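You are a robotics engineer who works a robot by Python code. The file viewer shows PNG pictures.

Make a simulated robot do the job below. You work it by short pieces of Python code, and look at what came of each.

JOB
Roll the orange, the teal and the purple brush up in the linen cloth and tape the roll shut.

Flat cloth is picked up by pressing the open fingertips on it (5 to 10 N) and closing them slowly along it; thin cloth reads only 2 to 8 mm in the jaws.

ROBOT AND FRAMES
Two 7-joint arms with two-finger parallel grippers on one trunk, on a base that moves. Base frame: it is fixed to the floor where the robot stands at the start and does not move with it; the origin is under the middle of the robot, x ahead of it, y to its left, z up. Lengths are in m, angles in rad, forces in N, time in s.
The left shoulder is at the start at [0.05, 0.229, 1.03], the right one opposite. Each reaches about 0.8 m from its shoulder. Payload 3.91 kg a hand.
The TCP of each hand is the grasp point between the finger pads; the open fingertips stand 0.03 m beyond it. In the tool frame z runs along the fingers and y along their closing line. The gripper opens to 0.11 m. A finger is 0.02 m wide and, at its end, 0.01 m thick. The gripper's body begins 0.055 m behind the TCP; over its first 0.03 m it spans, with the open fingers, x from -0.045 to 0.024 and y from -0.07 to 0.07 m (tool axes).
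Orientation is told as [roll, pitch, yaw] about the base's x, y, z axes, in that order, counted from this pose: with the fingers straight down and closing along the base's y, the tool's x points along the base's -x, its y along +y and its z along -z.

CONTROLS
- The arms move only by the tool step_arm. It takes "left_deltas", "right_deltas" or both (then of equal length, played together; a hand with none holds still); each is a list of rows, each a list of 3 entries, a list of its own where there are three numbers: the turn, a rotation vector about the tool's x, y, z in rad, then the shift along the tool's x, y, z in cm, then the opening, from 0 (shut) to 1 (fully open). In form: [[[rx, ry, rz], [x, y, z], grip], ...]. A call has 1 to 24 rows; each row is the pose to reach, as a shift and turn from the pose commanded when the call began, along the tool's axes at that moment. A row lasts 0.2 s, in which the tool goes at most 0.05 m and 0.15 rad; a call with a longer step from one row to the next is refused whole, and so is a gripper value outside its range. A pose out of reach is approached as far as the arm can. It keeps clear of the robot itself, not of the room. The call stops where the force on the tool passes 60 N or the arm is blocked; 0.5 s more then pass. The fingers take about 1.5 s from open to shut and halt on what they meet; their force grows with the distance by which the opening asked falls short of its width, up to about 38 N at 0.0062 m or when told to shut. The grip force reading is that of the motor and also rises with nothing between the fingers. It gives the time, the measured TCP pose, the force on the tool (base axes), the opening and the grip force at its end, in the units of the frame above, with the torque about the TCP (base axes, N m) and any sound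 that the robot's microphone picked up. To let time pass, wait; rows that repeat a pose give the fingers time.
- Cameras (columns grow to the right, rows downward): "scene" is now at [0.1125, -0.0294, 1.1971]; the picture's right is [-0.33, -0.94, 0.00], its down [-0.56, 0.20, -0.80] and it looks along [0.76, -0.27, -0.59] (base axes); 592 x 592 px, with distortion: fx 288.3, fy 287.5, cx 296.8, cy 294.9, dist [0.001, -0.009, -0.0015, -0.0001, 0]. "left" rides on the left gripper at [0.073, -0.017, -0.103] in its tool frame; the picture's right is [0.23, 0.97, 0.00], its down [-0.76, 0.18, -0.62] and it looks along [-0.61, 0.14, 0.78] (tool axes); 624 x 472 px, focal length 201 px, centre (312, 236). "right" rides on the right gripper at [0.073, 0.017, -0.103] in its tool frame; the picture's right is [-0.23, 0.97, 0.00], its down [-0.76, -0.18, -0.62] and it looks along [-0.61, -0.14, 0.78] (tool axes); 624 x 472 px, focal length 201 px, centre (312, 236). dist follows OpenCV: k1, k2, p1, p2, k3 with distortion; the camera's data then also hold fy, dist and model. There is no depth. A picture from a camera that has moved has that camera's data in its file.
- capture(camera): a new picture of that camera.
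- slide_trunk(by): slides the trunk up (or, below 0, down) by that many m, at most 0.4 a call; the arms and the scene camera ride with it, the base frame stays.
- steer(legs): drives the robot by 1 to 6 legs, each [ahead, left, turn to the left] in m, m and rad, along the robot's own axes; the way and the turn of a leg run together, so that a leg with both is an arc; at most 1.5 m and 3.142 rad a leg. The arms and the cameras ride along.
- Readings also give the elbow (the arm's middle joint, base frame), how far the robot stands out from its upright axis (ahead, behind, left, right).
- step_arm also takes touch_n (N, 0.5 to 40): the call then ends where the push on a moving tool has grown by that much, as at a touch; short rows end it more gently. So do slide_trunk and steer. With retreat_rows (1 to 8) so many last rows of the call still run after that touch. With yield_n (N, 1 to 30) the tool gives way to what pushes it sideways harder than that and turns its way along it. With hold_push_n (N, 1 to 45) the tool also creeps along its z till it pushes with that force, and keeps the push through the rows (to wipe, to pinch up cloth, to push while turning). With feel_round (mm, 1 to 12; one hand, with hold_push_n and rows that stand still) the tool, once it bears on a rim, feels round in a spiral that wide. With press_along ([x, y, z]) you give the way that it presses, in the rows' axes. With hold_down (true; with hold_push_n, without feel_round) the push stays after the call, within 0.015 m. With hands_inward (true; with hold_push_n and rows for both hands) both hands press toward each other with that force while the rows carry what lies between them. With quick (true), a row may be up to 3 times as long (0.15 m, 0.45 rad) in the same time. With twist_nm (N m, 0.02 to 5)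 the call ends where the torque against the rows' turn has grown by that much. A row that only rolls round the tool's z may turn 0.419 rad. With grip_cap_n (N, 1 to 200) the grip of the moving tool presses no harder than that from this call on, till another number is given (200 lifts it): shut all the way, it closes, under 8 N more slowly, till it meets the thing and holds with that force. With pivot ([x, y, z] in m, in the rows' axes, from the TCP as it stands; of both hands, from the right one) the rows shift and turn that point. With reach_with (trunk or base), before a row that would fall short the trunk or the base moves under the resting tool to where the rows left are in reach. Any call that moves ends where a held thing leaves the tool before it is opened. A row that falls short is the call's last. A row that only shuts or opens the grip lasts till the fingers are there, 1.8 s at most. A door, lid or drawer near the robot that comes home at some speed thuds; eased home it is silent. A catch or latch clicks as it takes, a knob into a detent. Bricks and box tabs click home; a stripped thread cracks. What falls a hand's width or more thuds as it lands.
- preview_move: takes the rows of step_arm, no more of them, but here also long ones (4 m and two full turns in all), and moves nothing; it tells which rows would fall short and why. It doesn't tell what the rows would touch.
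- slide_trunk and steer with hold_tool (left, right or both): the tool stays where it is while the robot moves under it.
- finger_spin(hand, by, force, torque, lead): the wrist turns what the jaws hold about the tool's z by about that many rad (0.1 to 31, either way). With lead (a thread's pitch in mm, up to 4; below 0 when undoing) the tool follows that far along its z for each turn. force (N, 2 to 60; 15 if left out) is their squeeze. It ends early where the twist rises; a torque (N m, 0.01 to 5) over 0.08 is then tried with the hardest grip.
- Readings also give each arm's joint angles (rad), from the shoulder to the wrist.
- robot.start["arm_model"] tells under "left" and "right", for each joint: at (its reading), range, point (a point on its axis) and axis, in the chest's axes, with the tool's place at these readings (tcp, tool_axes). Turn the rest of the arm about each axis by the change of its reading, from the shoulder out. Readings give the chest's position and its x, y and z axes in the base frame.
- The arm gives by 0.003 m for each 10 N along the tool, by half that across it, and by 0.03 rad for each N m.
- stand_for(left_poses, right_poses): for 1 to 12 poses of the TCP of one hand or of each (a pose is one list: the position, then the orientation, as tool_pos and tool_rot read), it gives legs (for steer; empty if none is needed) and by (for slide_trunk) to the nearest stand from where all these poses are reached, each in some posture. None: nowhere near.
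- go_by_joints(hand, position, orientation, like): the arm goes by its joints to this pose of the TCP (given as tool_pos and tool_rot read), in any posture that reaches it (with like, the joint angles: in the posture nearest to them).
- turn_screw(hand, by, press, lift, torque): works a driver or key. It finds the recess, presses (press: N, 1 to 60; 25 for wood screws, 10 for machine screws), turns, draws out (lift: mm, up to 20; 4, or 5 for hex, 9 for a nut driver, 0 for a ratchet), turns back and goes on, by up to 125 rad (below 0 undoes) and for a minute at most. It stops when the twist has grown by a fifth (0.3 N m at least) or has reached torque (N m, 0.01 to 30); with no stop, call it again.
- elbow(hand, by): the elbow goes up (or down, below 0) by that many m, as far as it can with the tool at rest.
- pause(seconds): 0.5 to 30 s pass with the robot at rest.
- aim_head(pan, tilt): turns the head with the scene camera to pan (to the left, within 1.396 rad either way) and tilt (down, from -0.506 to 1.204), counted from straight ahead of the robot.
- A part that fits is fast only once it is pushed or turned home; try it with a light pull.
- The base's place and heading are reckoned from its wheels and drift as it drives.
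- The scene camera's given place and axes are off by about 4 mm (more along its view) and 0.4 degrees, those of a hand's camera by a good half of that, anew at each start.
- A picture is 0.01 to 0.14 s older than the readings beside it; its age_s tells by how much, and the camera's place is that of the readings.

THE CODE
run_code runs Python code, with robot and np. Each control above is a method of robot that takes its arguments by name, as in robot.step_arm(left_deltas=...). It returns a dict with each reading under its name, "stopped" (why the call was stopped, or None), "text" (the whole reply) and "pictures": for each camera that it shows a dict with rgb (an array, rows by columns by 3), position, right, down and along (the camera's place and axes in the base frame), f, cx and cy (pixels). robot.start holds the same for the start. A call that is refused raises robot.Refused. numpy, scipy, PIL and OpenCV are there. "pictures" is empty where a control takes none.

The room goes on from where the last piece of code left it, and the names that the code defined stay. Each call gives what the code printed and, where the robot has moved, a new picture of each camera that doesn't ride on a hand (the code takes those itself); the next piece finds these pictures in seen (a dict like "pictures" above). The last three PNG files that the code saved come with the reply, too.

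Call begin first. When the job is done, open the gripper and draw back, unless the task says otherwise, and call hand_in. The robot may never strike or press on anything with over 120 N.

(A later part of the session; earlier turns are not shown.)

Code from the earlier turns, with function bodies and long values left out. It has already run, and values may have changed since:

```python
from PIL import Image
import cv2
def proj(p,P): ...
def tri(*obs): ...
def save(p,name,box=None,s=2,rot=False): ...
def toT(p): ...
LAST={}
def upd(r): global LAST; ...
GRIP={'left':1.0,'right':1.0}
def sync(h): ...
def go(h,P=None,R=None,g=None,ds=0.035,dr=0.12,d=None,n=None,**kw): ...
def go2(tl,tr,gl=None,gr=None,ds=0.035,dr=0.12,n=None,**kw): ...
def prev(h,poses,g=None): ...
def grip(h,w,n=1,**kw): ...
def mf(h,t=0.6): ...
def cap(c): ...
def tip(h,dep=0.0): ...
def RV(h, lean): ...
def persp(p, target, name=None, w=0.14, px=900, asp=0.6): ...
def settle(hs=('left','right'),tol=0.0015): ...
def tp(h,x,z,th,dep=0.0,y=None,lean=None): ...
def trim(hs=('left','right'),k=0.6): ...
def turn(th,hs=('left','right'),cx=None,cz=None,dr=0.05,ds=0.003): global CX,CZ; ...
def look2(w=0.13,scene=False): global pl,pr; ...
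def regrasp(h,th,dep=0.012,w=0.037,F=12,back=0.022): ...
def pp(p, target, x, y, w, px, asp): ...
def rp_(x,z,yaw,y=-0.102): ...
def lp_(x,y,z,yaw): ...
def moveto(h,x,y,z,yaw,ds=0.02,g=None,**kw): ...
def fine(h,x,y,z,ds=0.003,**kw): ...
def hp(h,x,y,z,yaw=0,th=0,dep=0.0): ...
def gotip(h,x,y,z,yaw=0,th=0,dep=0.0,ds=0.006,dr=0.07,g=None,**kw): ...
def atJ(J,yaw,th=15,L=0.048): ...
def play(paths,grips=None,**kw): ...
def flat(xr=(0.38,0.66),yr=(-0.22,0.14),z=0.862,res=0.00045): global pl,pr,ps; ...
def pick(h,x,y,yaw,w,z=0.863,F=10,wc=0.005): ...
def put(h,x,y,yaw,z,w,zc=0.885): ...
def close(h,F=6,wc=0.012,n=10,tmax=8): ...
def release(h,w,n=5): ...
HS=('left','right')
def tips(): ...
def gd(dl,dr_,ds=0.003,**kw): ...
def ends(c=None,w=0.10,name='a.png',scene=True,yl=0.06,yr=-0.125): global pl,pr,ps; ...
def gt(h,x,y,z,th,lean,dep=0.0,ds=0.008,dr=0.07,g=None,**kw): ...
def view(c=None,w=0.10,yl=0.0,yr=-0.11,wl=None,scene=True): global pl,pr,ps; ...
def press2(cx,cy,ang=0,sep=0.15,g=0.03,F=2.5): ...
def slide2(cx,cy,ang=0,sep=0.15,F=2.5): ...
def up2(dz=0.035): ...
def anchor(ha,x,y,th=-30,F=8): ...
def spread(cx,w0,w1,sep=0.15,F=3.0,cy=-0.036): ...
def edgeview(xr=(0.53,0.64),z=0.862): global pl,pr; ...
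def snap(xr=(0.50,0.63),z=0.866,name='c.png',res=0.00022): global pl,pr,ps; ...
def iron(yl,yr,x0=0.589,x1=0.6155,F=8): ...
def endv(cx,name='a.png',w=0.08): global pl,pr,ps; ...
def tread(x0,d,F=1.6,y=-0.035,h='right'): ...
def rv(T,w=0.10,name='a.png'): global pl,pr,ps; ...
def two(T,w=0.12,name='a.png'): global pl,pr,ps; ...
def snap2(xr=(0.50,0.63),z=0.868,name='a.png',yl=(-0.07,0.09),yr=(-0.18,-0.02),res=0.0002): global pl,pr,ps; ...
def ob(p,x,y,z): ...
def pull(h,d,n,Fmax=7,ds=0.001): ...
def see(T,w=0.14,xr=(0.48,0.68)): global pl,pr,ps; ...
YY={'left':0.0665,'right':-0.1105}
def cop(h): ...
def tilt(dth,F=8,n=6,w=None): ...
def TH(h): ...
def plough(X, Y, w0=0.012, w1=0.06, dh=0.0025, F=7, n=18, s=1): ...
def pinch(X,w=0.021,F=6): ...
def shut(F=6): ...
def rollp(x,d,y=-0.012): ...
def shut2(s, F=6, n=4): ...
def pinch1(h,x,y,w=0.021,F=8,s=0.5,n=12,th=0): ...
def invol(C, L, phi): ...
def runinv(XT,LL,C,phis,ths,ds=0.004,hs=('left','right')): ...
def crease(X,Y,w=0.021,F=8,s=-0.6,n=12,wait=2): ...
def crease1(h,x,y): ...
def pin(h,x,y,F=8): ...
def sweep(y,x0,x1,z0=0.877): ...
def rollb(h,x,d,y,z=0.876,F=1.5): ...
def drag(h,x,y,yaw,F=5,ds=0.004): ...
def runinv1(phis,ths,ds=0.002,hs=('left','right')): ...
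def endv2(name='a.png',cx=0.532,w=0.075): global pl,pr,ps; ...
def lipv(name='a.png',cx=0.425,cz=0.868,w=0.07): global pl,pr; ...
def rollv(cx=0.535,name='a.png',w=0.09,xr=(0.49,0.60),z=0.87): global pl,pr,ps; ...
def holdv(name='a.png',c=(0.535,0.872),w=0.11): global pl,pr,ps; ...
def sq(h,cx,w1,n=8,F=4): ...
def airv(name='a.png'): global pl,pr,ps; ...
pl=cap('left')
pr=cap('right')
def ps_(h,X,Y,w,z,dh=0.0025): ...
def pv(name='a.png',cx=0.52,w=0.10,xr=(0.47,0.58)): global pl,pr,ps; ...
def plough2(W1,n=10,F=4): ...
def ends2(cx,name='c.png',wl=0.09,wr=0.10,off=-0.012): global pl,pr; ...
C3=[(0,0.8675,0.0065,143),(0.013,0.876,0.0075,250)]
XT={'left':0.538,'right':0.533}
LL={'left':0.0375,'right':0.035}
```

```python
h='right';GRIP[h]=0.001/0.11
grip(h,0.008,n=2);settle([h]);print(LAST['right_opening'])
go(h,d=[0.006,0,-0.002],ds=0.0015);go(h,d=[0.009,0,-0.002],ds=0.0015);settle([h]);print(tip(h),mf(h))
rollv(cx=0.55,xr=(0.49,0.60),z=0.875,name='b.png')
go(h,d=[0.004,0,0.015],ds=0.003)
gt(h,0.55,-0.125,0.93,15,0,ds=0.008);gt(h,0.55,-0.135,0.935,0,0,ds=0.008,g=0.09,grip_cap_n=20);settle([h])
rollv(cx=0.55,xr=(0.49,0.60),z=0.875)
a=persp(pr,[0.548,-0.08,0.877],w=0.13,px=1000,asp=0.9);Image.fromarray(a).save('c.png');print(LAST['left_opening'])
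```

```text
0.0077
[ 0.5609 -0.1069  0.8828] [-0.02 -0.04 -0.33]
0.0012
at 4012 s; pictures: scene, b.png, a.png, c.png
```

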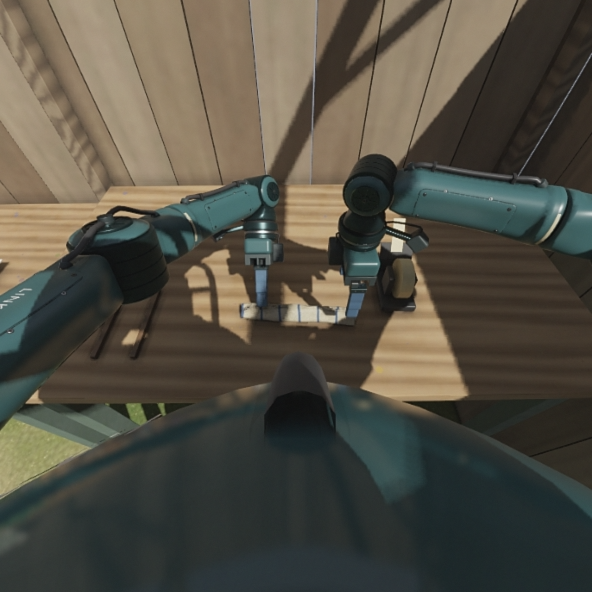

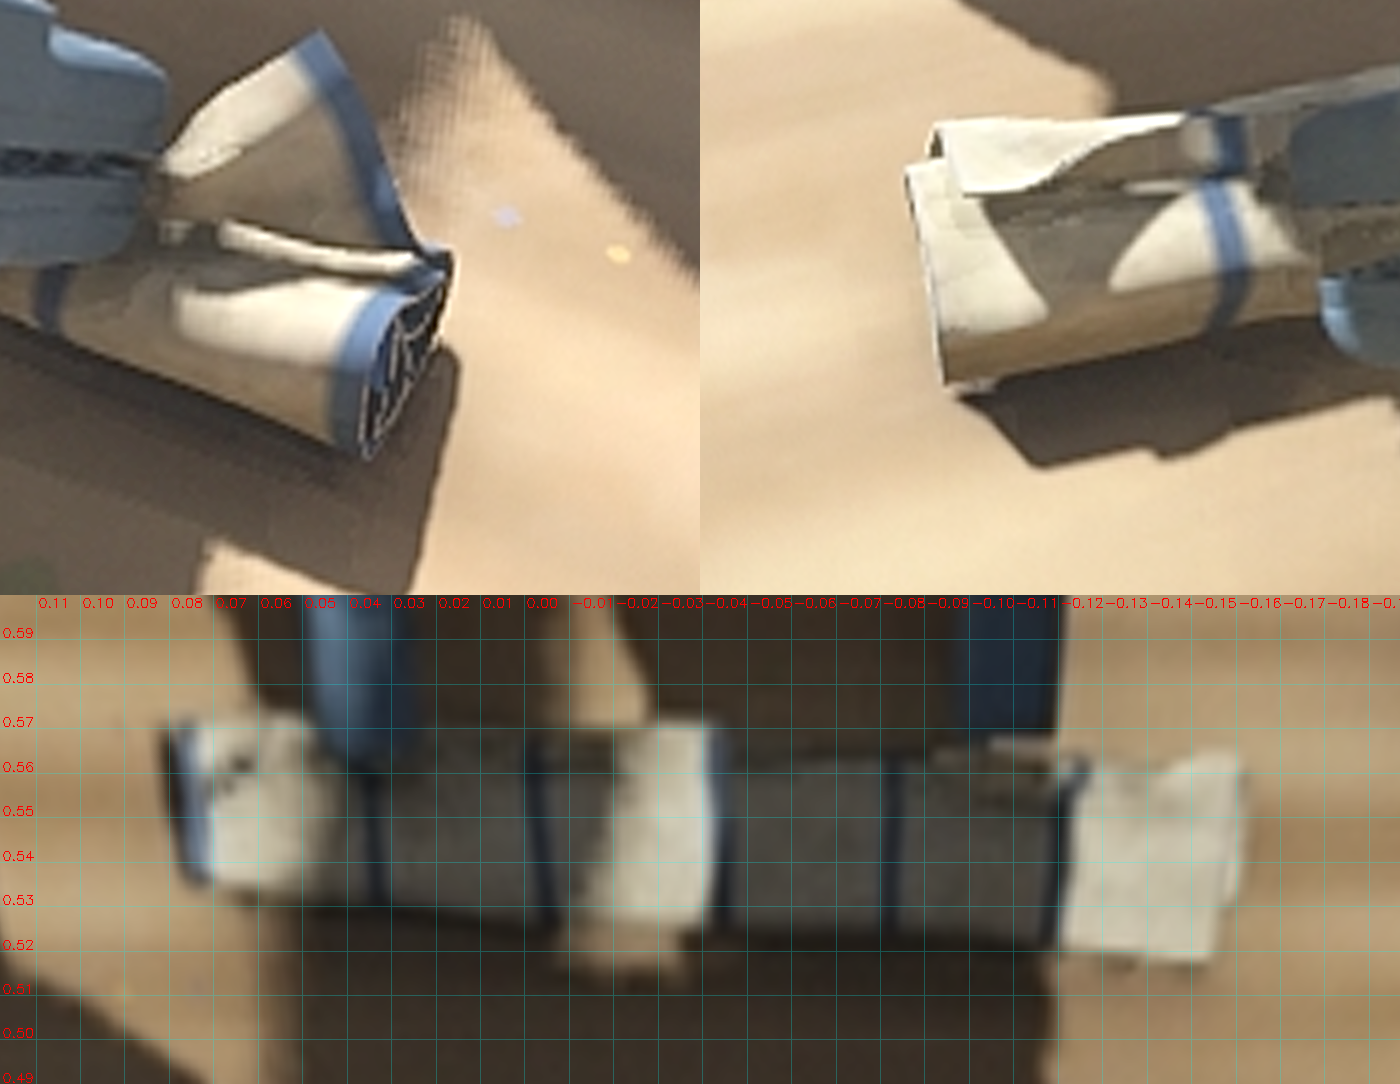

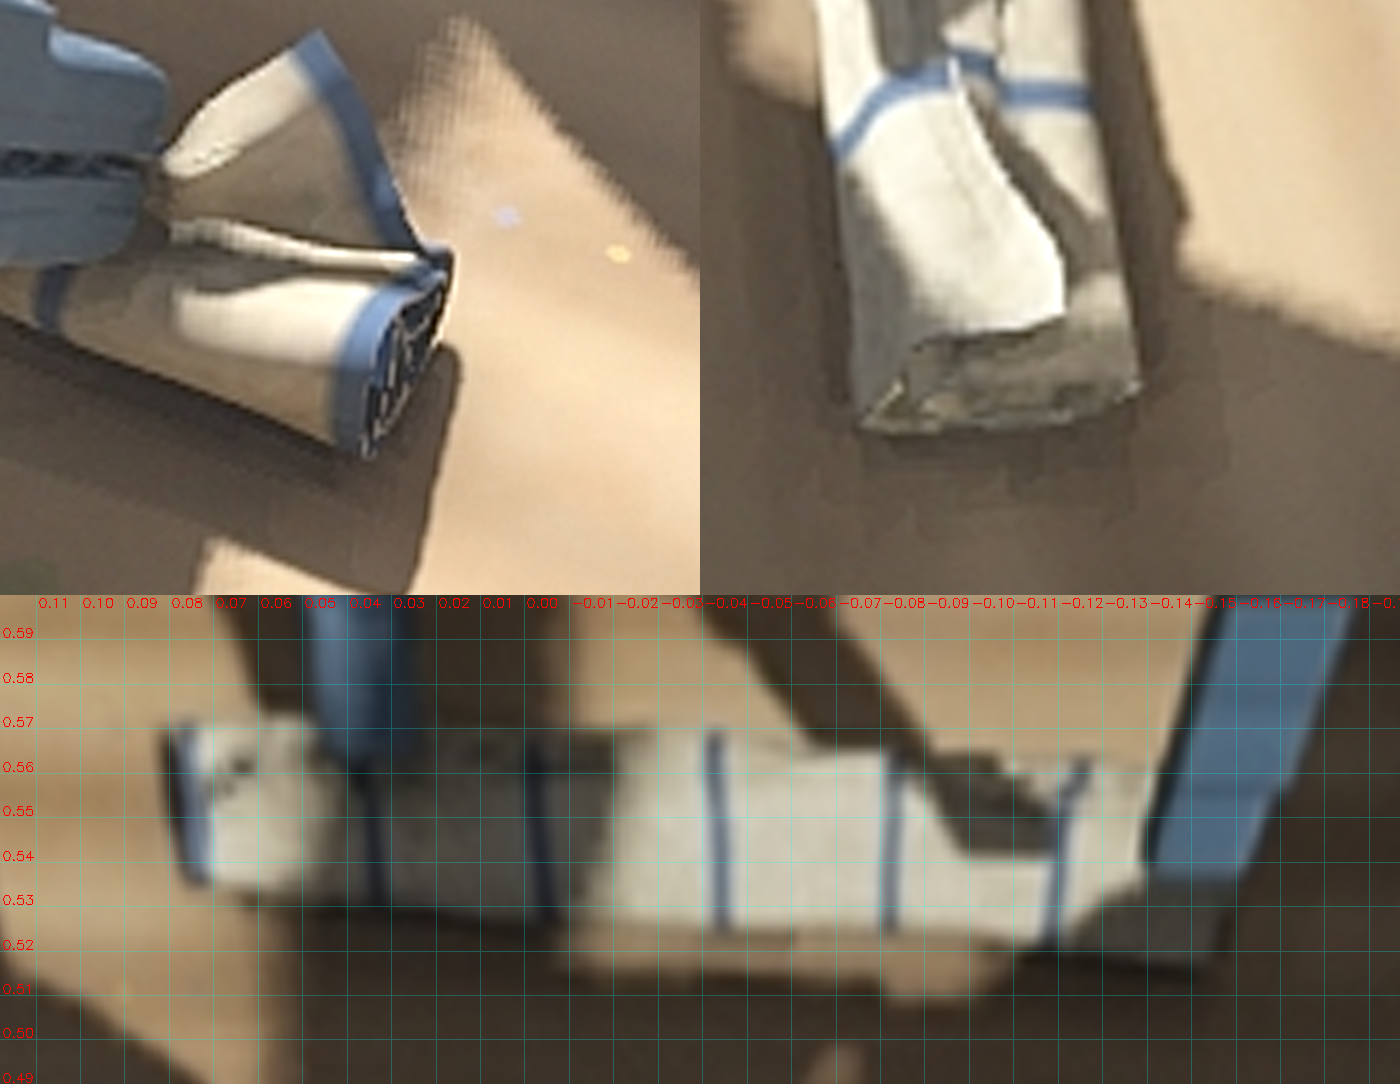

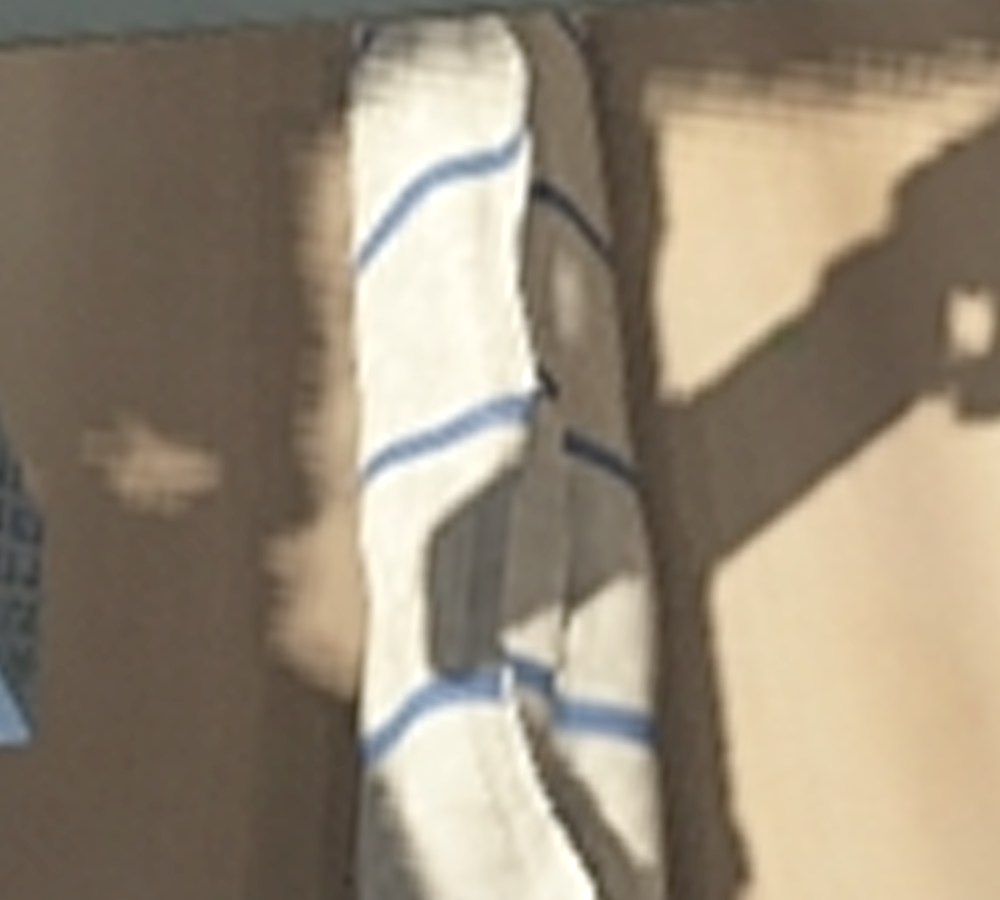

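```python
h='right'
gt(h,0.55,-0.135,1.03,0,0,ds=0.02,g=0.09)
for P_ in [(0.66,-0.27,1.03,0,0),(0.70,-0.255,1.02,0,0),(0.705,-0.255,0.975,0,0),(0.70,-0.255,0.972,10,0),(0.695,-0.255,0.968,20,0),(0.695,-0.255,0.968,10,30)]:
    print(P_,prev(h,[tp(h,P_[0],P_[2],P_[3],y=P_[1],lean=P_[4])])[:260])
gt(h,0.66,-0.27,1.03,0,0,ds=0.02,g=0.09);settle([h])
t1=cap('right');ps=cap('scene');save(t1,'a.png',s=2);print(t1['position'],LAST['left_opening'],tips())
```

```text
(0.66, -0.27, 1.03, 0, 0) every row is in reach
(0.7, -0.255, 1.02, 0, 0) every row is in reach
(0.705, -0.255, 0.975, 0, 0) every row is in reach
(0.7, -0.255, 0.972, 10, 0) every row is in reach
(0.695, -0.255, 0.968, 20, 0) right hand would fall short: row 1 (row 1: joint 4 at its end (1 is at the shoulder); short by 0.009 m and 0.017 rad; no clear posture reaches the last pose from here; it does with the base 0.1 m ahead and 0.0 to the left; it does with the tool turned by [-0.1
(0.695, -0.255, 0.968, 10, 30) every row is in reach
[ 0.64264332 -0.34186409  1.165179  ] 0.0012 {'left': array([0.5533, 0.0319, 0.8892]), 'right': array([ 0.6567, -0.2687,  1.0316])}
at 4016 s; pictures: scene, a.png
```

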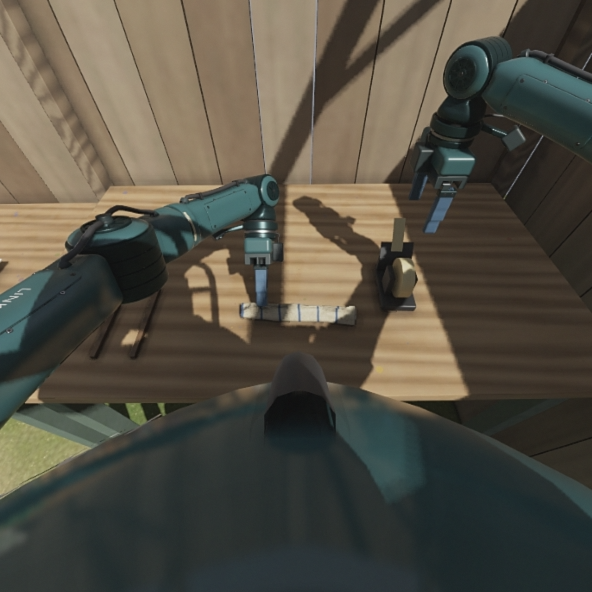

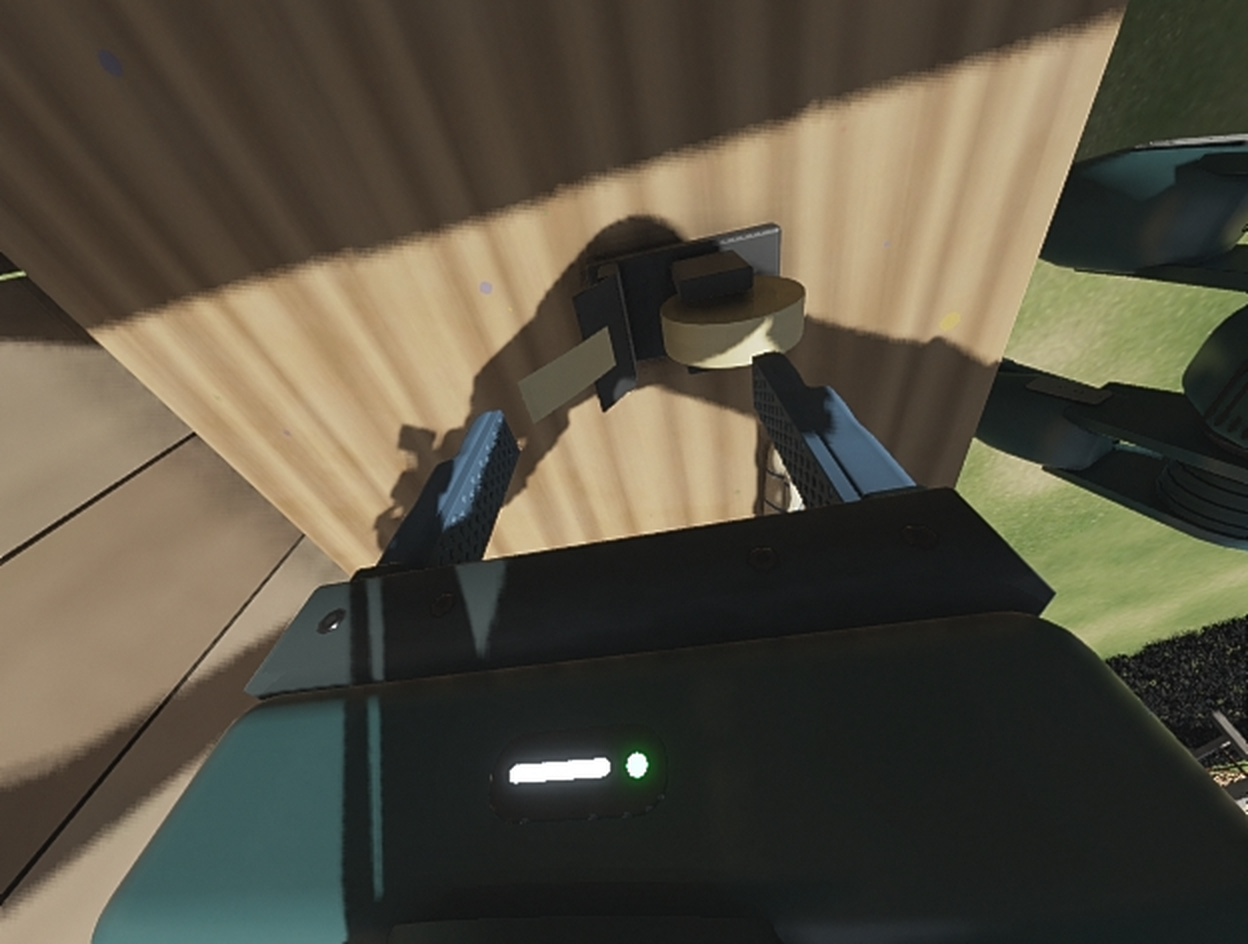

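```python
gt(h,0.68,-0.295,1.015,0,50,ds=0.015,g=0.10);settle([h])
t2=cap('right');print(t2['position'],LAST['left_opening'],tips())
c=[0.69,-0.255,0.962]
ims=[]
for p in (t1,t2,ps):
    u,v=proj(p,c).astype(int);print(u-45,v-45)
    ims.append(np.array(Image.fromarray(p['rgb']).crop((u-45,v-45,u+45,v+45)).resize((540,540),Image.BICUBIC)))
    for Q in [(0.667,-0.241,0.934),(0.667,-0.266,0.934),(0.710,-0.243,0.989),(0.710,-0.267,0.989)]:
        a=(proj(p,Q)-[u-45,v-45]+0.5)*6;cv2.circle(ims[-1],(int(a[0]),int(a[1])),4,(255,0,0),-1)
im=np.hstack(ims);im=(255*(im/255.)**0.7).astype(np.uint8);Image.fromarray(im).save('a.png')
persp(t2,c,name='b.png',w=0.16,asp=0.8)
```

```text
[ 0.66168967 -0.44494462  1.04539617] 0.0012 {'left': array([0.5533, 0.0317, 0.8892]), 'right': array([ 0.6782, -0.296 ,  1.0151])}
241 142
252 112
352 188
at 4019 s; pictures: scene, a.png, b.png
```

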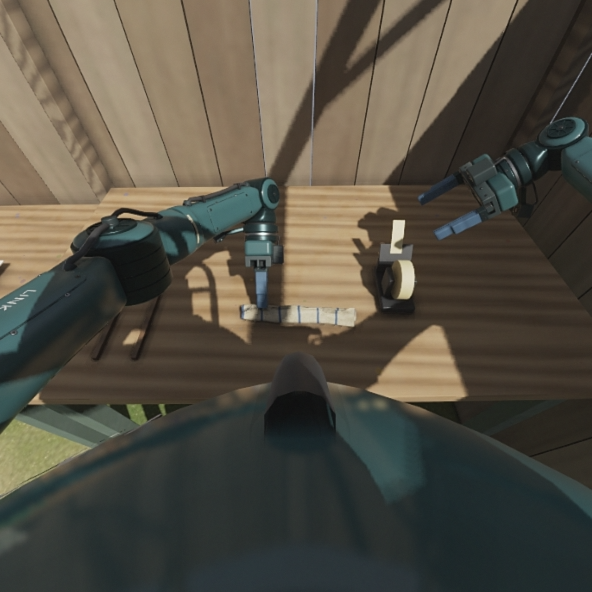

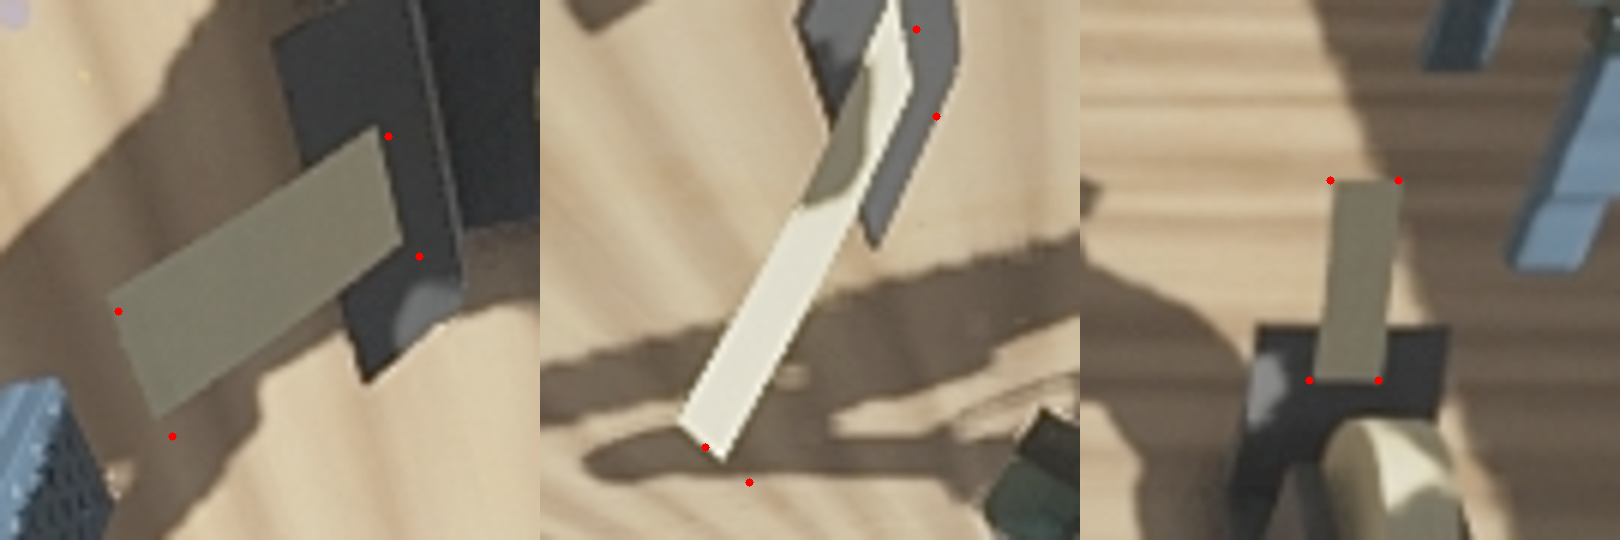

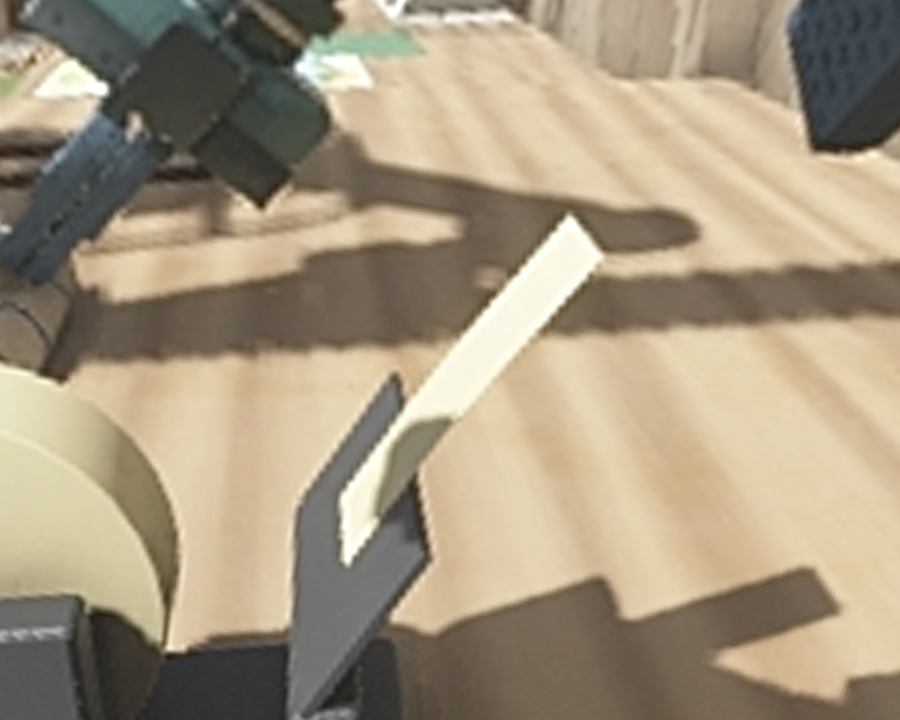

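```python
def q(o,a,b): return (o[0]+a/6-0.5,o[1]+b/6-0.5)
o1,o2,o3=(241,142),(252,112),(352,188)
K={}
for n,(a,b,c_) in {'TR':((107,298),(139,422),(323,181)),'TL':((157,419),(184,461),(255,181)),'BL':((402,241),(374,92),(234,381)),'BR':((378,126),(357,-8),(303,380))}.items():
    r2=tri((t1,*q(o1,*a)),(t2,*q(o2,*b)));r3=tri((t1,*q(o1,*a)),(t2,*q(o2,*b)),(ps,*q(o3,*c_)));K[n]=r3[0];print(n,r2,r3)
d=(K['TR']+K['TL']-K['BR']-K['BL'])/2;print(d,np.linalg.norm(d),np.degrees(np.arctan2(d[0],d[2])))
print(LAST['text'][-900:])
```

```text
TR (array([ 0.7129, -0.2678,  0.9845]), [[-0.3, 0.0], [0.3, -0.1]]) (array([ 0.7125, -0.2693,  0.986 ]), [[-0.8, -0.7], [0.5, 1.0], [-0.3, 0.4]])
TL (array([ 0.7131, -0.2446,  0.9849]), [[-0.1, 0.0], [0.1, -0.1]]) (array([ 0.7129, -0.2457,  0.986 ]), [[-0.5, -0.3], [0.2, 0.7], [-0.2, 0.3]])
BL (array([ 0.67  , -0.2434,  0.9302]), [[0.0, -0.0], [-0.0, 0.0]]) (array([ 0.67  , -0.2439,  0.9308]), [[-0.1, -0.2], [-0.0, 0.3], [-0.1, 0.1]])
BR (array([ 0.669 , -0.2664,  0.9279]), [[0.1, -0.0], [-0.1, 0.1]]) (array([ 0.6691, -0.2684,  0.9309]), [[-0.5, -0.9], [-0.0, 1.9], [-0.2, 0.5]])
[ 0.04315 -0.00135  0.05515] 0.0700376148937127 38.040038671567885
752, 0.004, -1.762]
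left_force: [0.4, -0.4, -0.1]
left_mean force: [-0.09, -0.4, -0.13]
left_moment: [-0.02, 0.01, -0.02]
left_opening: 0.0012
left_gripper_force: 19.2
left_joint angles: [1.258, -0.038, -1.545, 0.461, 1.77, -1.965, -1.019]
left_elbow: [0.6401, -0.0597, 1.1323]
right_tool_pos: [0.7784, -0.5746, 1.0342]
right_tool_rot: [0.002, -0.879, 1.364]
right_force: [1.3, -0.3, -0.9]
right_mean force: [-0.16, 0.04, -0.14]
right_moment: [0.0, 0.0, -0.02]
right_opening: 0.1
right_gripper_force: 0.0
right_joint angles: [1.211, 0.75, -1.047, 0.895, 2.075, -1.543, -1.489]
right_elbow: [0.4532, -0.6598, 1.1478]
trunk travel left (down, up): [-0.441, 0.062]
robot x, y, heading: [0.2646, -0.1855, -0.201]
stands out: [0.662, 0.295, 0.295, 0.497]
chest position: [0.2664, -0.1866, 1.2241]
chest axes: [[0.9806, -0.1959, 0.0], [0.1959, 0.9806, 0.0], [0.0, 0.0, 1.0]]
head pan, tilt: [-0.002, 0.901]
at 4019 s; pictures: none, as the robot has not moved
```

```python
h='right'
gt(h,0.63,-0.26,1.04,0,10,ds=0.015,g=0.03)
gt(h,0.56,-0.13,1.03,0,0,ds=0.02,g=0.0,grip_cap_n=10)
gt(h,0.543,-0.085,0.91,0,0,ds=0.015);settle([h]);trim([h],0.6)
fine(h,0.543,-0.085,0.8885,ds=0.003);settle([h]);print(tips(),mf(h))
h='left';sync(h);GRIP[h]=0.001/0.11
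grip(h,0.008,n=2);settle([h]);print(LAST['left_opening'])
go(h,d=[0.006,0,-0.003],ds=0.0015);go(h,d=[0.008,0,-0.002],ds=0.0015);settle([h]);print(tip(h),mf(h))
rollv(cx=0.55,xr=(0.49,0.60),z=0.875,name='b.png')
go(h,d=[0.003,0,0.015],ds=0.003)
gt(h,0.555,0.05,0.93,15,0,ds=0.008);gt(h,0.555,0.06,0.935,0,0,ds=0.008,g=0.09,grip_cap_n=20);settle([h])
rollv(cx=0.55,xr=(0.49,0.60),z=0.875)
a=persp(pl,[0.548,0.01,0.877],w=0.13,px=1000,asp=1.0);Image.fromarray(a).save('c.png')
```

```text
{'left': array([0.5533, 0.0317, 0.8891]), 'right': array([ 0.5439, -0.0842,  0.8886])} [-0.04 -0.28 -0.02]
0.0086
[0.5634 0.0331 0.8844] [-0.06  0.22 -0.24]
OFF left [-0.0042  0.0014  0.0023] 0.004
OFF left [-0.0046  0.0023  0.0008] 0.003
at 4040 s; pictures: scene, b.png, a.png, c.png
```

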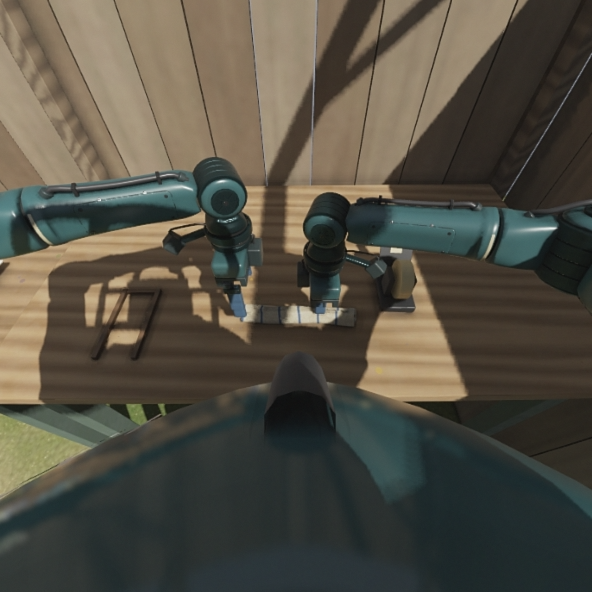

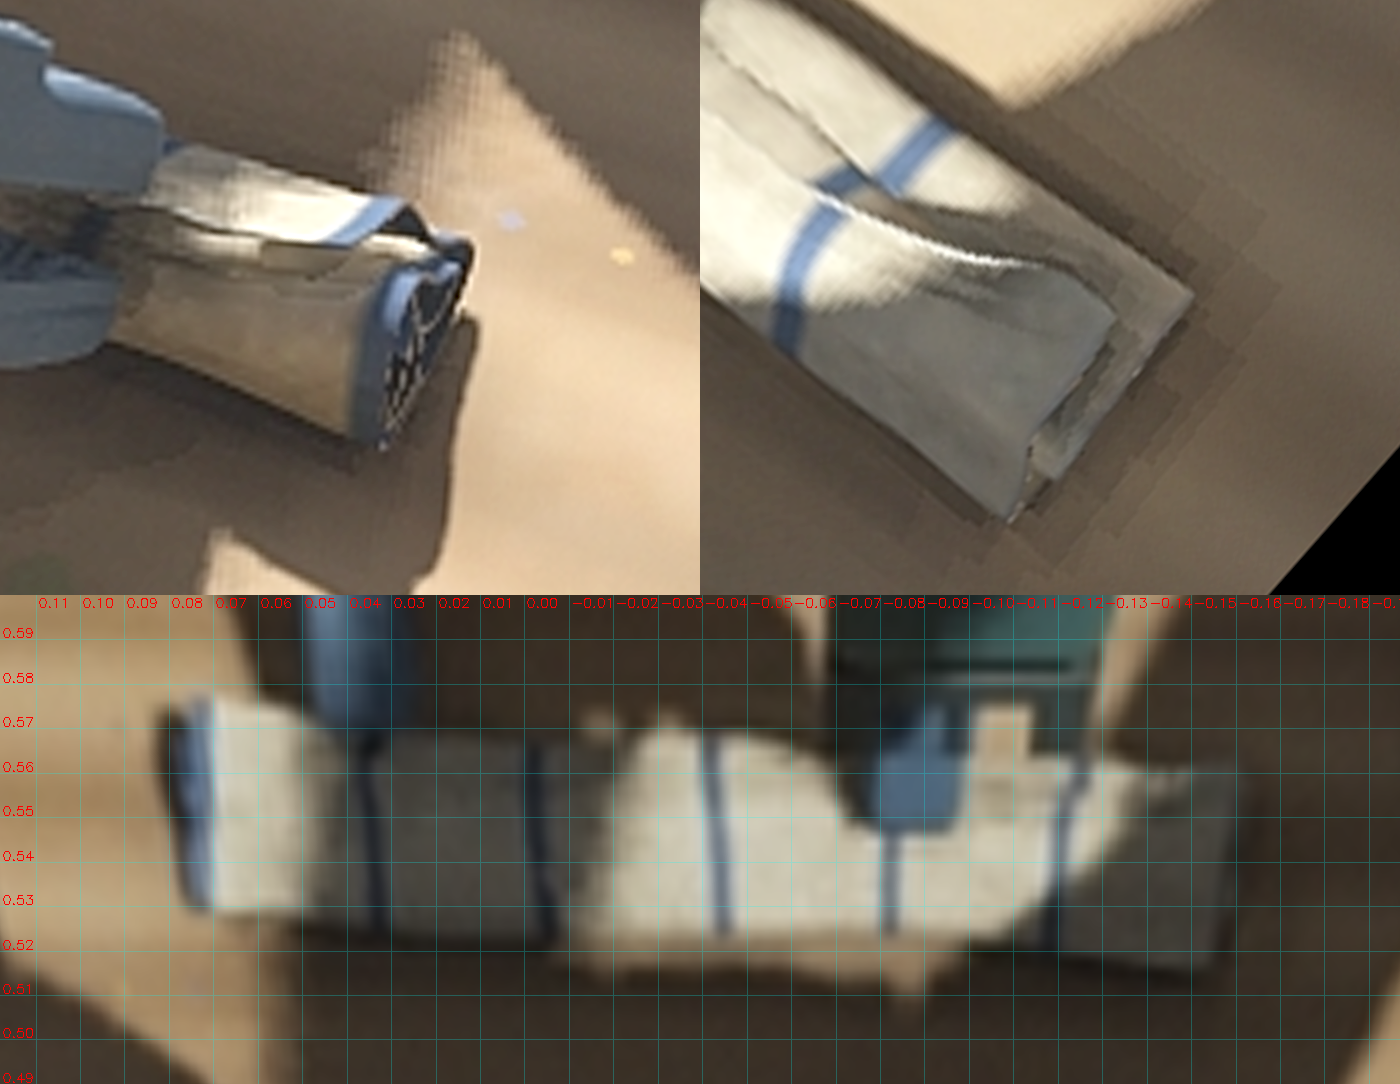

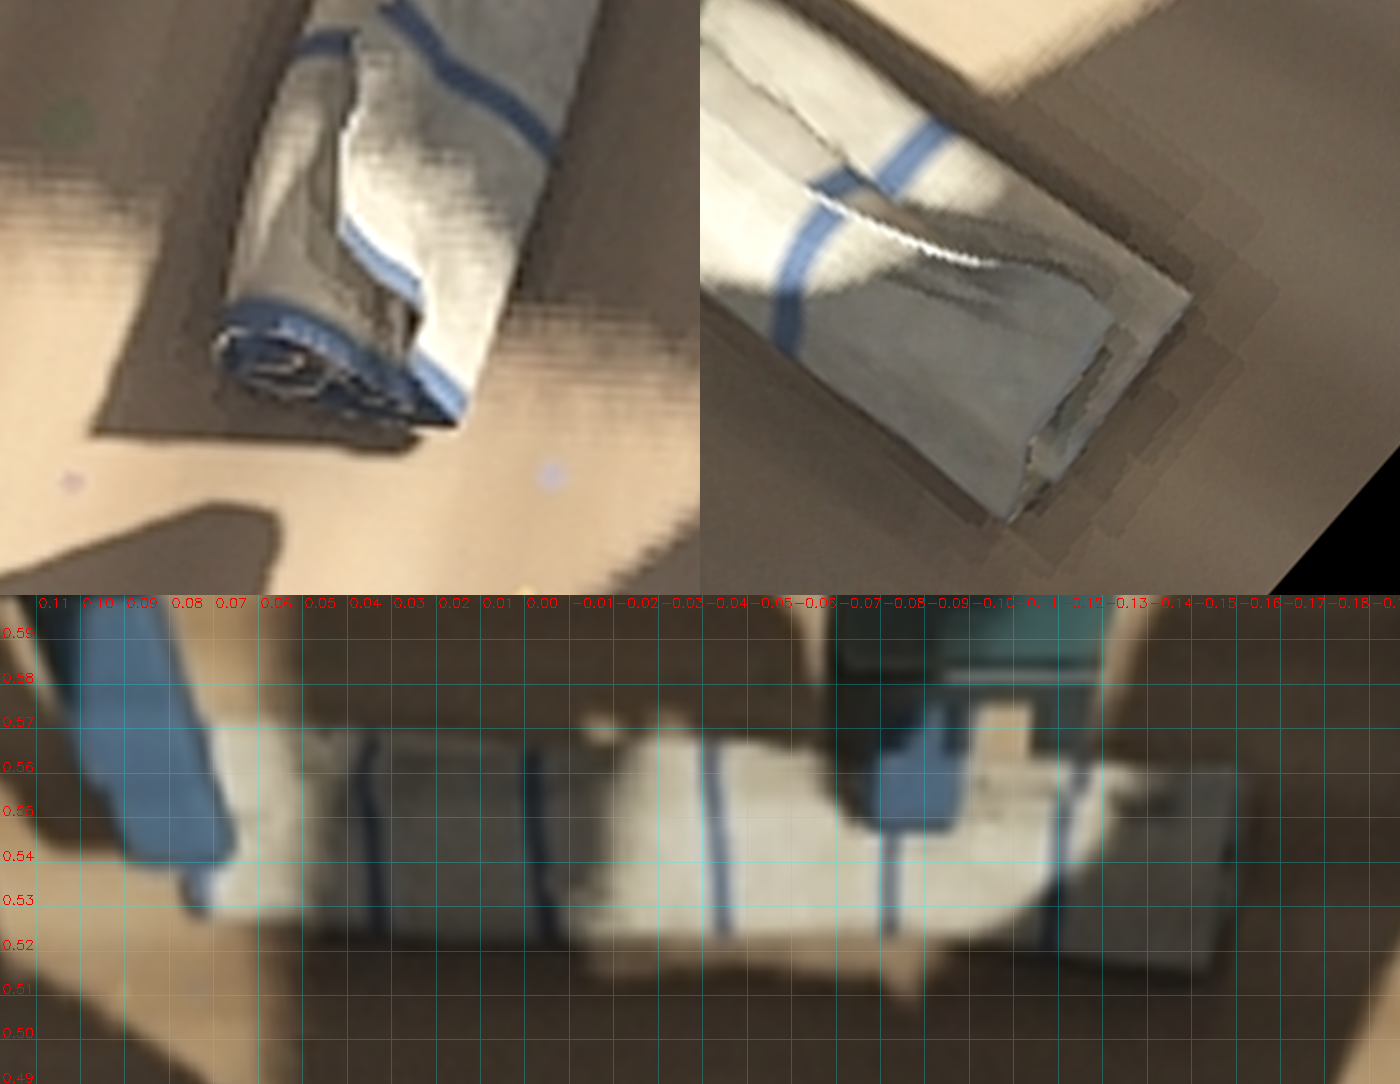

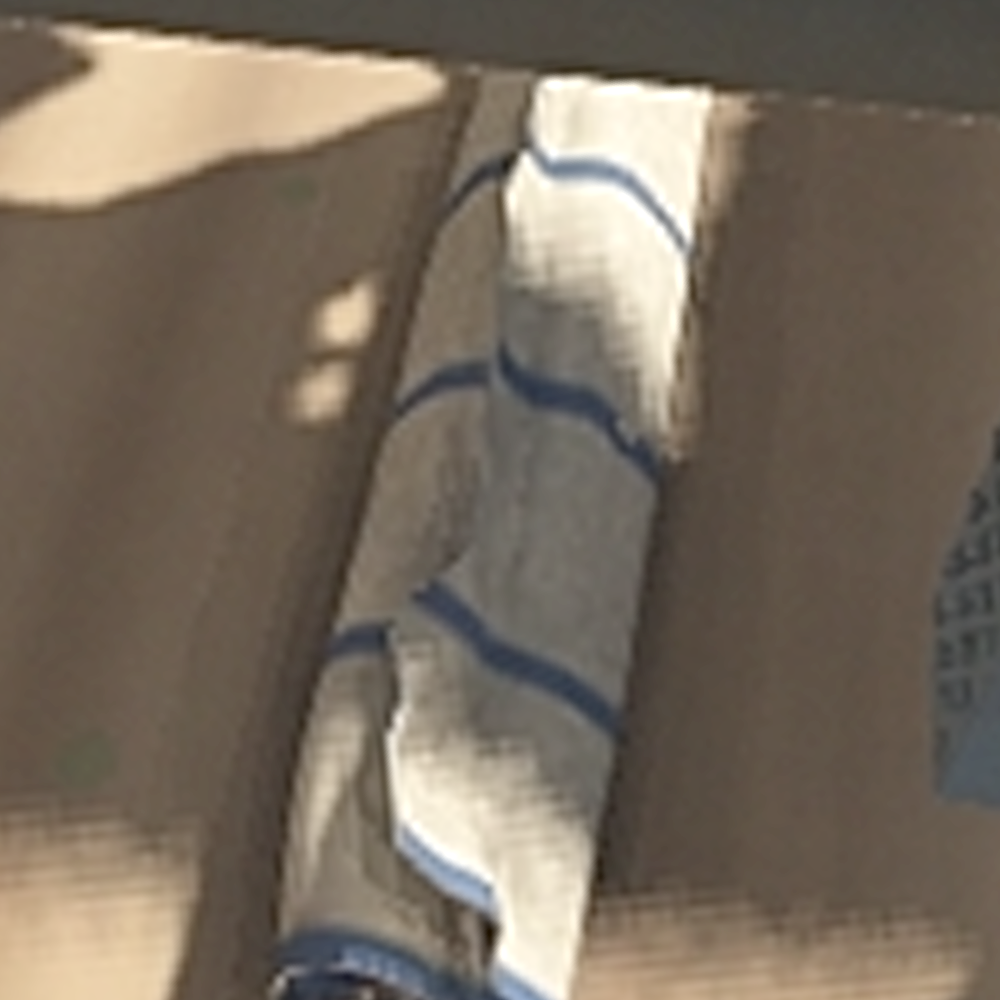

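```python
sync('left');h='right';go(h,d=[0,0,0.03],ds=0.004)
gt('right',0.55,-0.135,0.94,0,0,g=0.105,ds=0.015,grip_cap_n=200);gt('left',0.55,0.06,0.94,0,0,g=0.105,ds=0.015,grip_cap_n=200);settle()
upd(robot.pause(seconds=2))
flat(xr=(0.49,0.60),yr=(-0.19,0.11),z=0.88,res=0.0004)
p_l,p_r,p_s=pl,pr,ps
ends2(0.548,wl=0.075,wr=0.085,off=0)
```

```text
at 4055 s; pictures: scene, a.png, b.png, c.png
```

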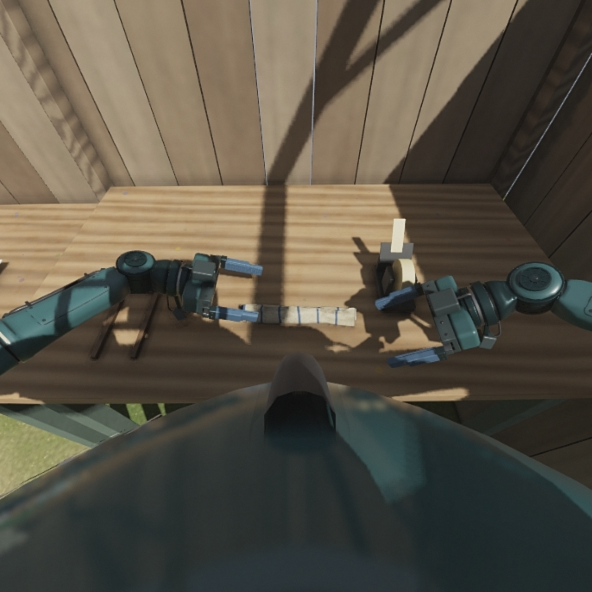

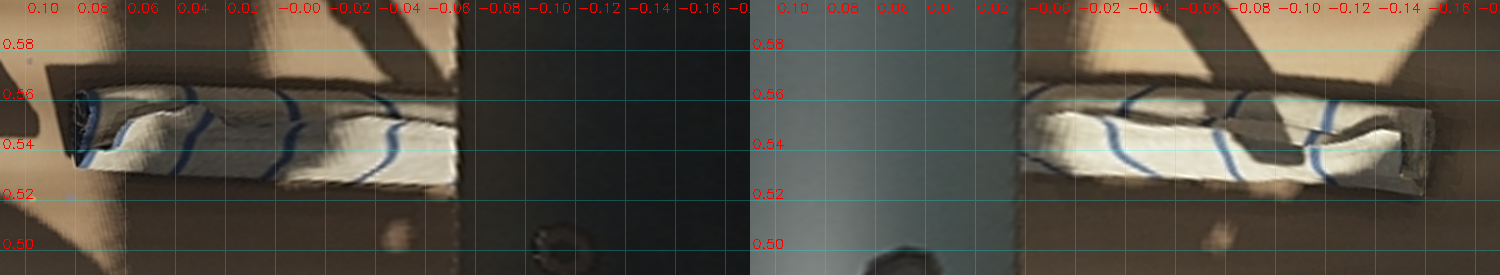

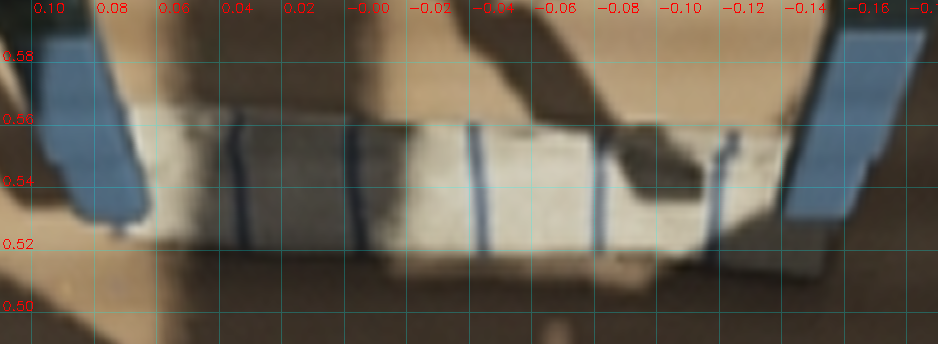

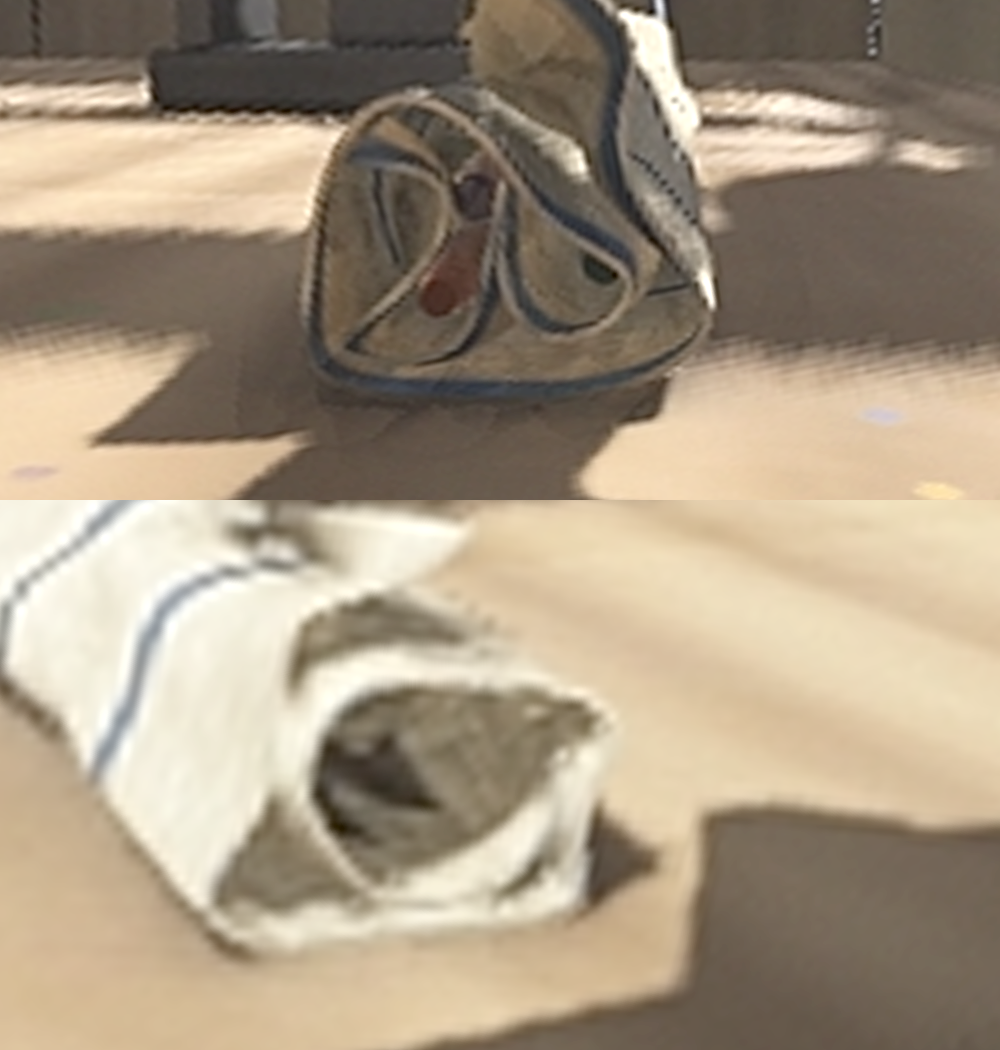

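```python
gt('right',0.48,-0.16,0.96,0,20,g=0.06,ds=0.012)
gt('left',0.54,0.06,0.95,0,35,g=0.105,ds=0.015)
h='right'
gt(h,0.53,-0.16,1.03,0,0,ds=0.02,g=0.036)
print(prev(h,[tp(h,0.705,1.0,13,y=-0.2565),tp(h,0.702,0.9724,13,y=-0.2565)])[:200])
gt(h,0.69,-0.2565,1.02,8,0,ds=0.02)
gt(h,0.705,-0.2565,1.0,12,0,ds=0.008);settle([h]);print(tip(h),TH(h),LAST['right_opening'])
def tapev(c,name='a.png',w=0.09):
    global pr,ps,pl
    pr=cap('right');ps=cap('scene')
    u,v=proj(ps,c).astype(int);b=np.array(Image.fromarray(ps['rgb']).crop((u-35,v-35,u+35,v+35)).resize((700,700),Image.BICUBIC))
    Image.fromarray(np.hstack([persp(pr,c,w=w,px=700,asp=1.0),b])).save(name)
tapev([0.70,-0.2565,0.975])
```

```text
every row is in reach
[ 0.7021 -0.2566  1.0009] 12.03 0.0358
at 4066 s; pictures: scene, a.png
```

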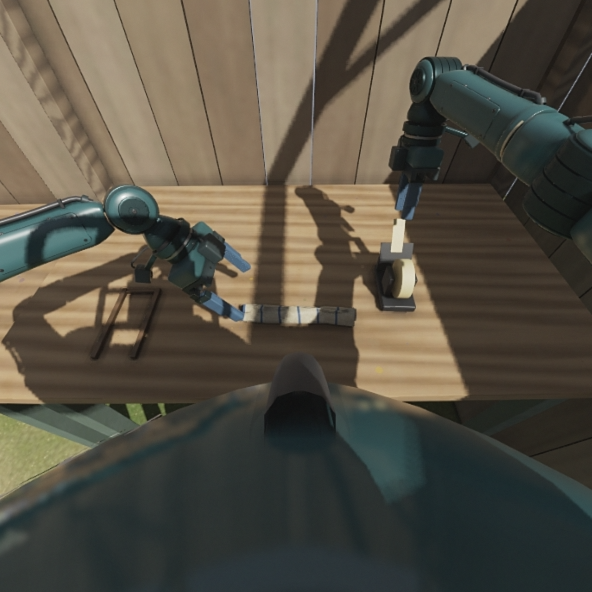

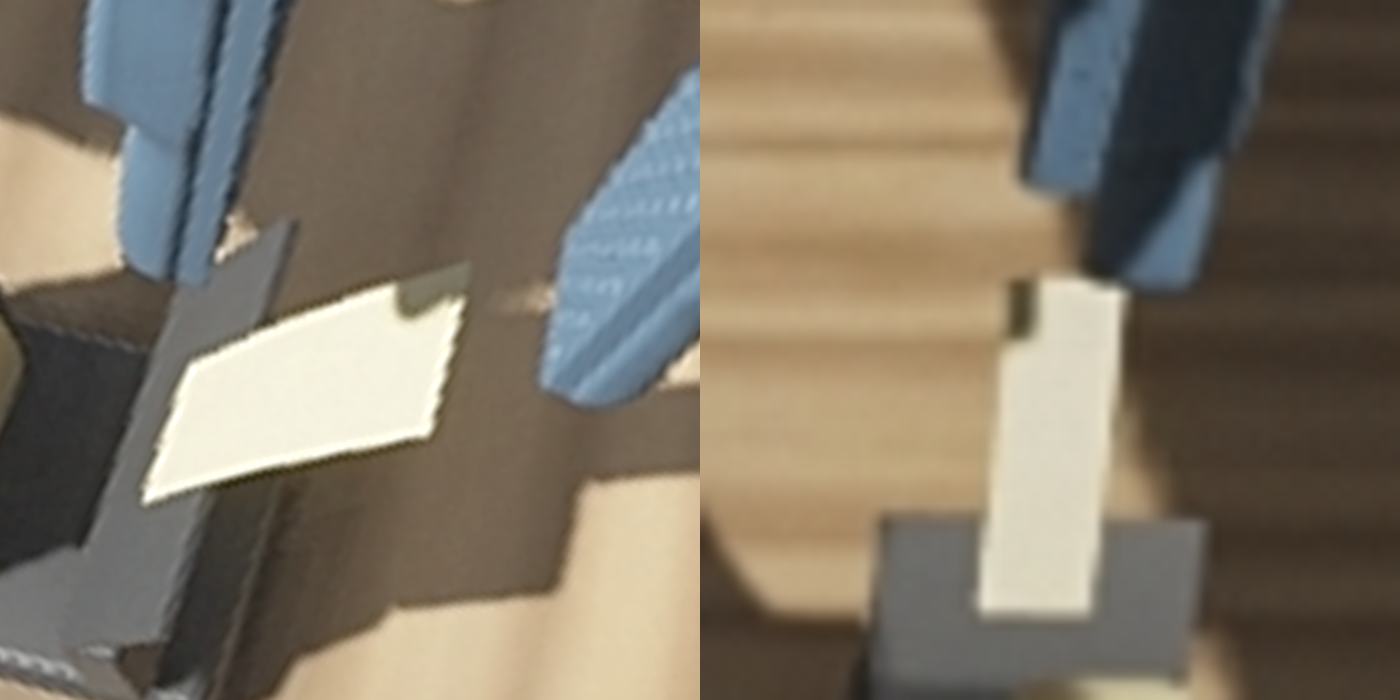

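```python
go(h,d=np.array([0.703,-0.2565,0.9724])-tip(h),ds=0.004,touch_n=2);settle([h]);print(tip(h),TH(h),mf(h))
grip(h,0.016,n=5,grip_cap_n=12);settle([h]);print(tip(h),LAST['right_opening'],mf(h))
tapev([0.70,-0.2565,0.97],w=0.07)
```

```text
[ 0.7053 -0.2556  0.9716] 12.15 [0.04 0.18 0.24]
[ 0.7055 -0.256   0.9719] 0.017 [-0.12  0.02 -0.13]
at 4074 s; pictures: scene, a.png
```

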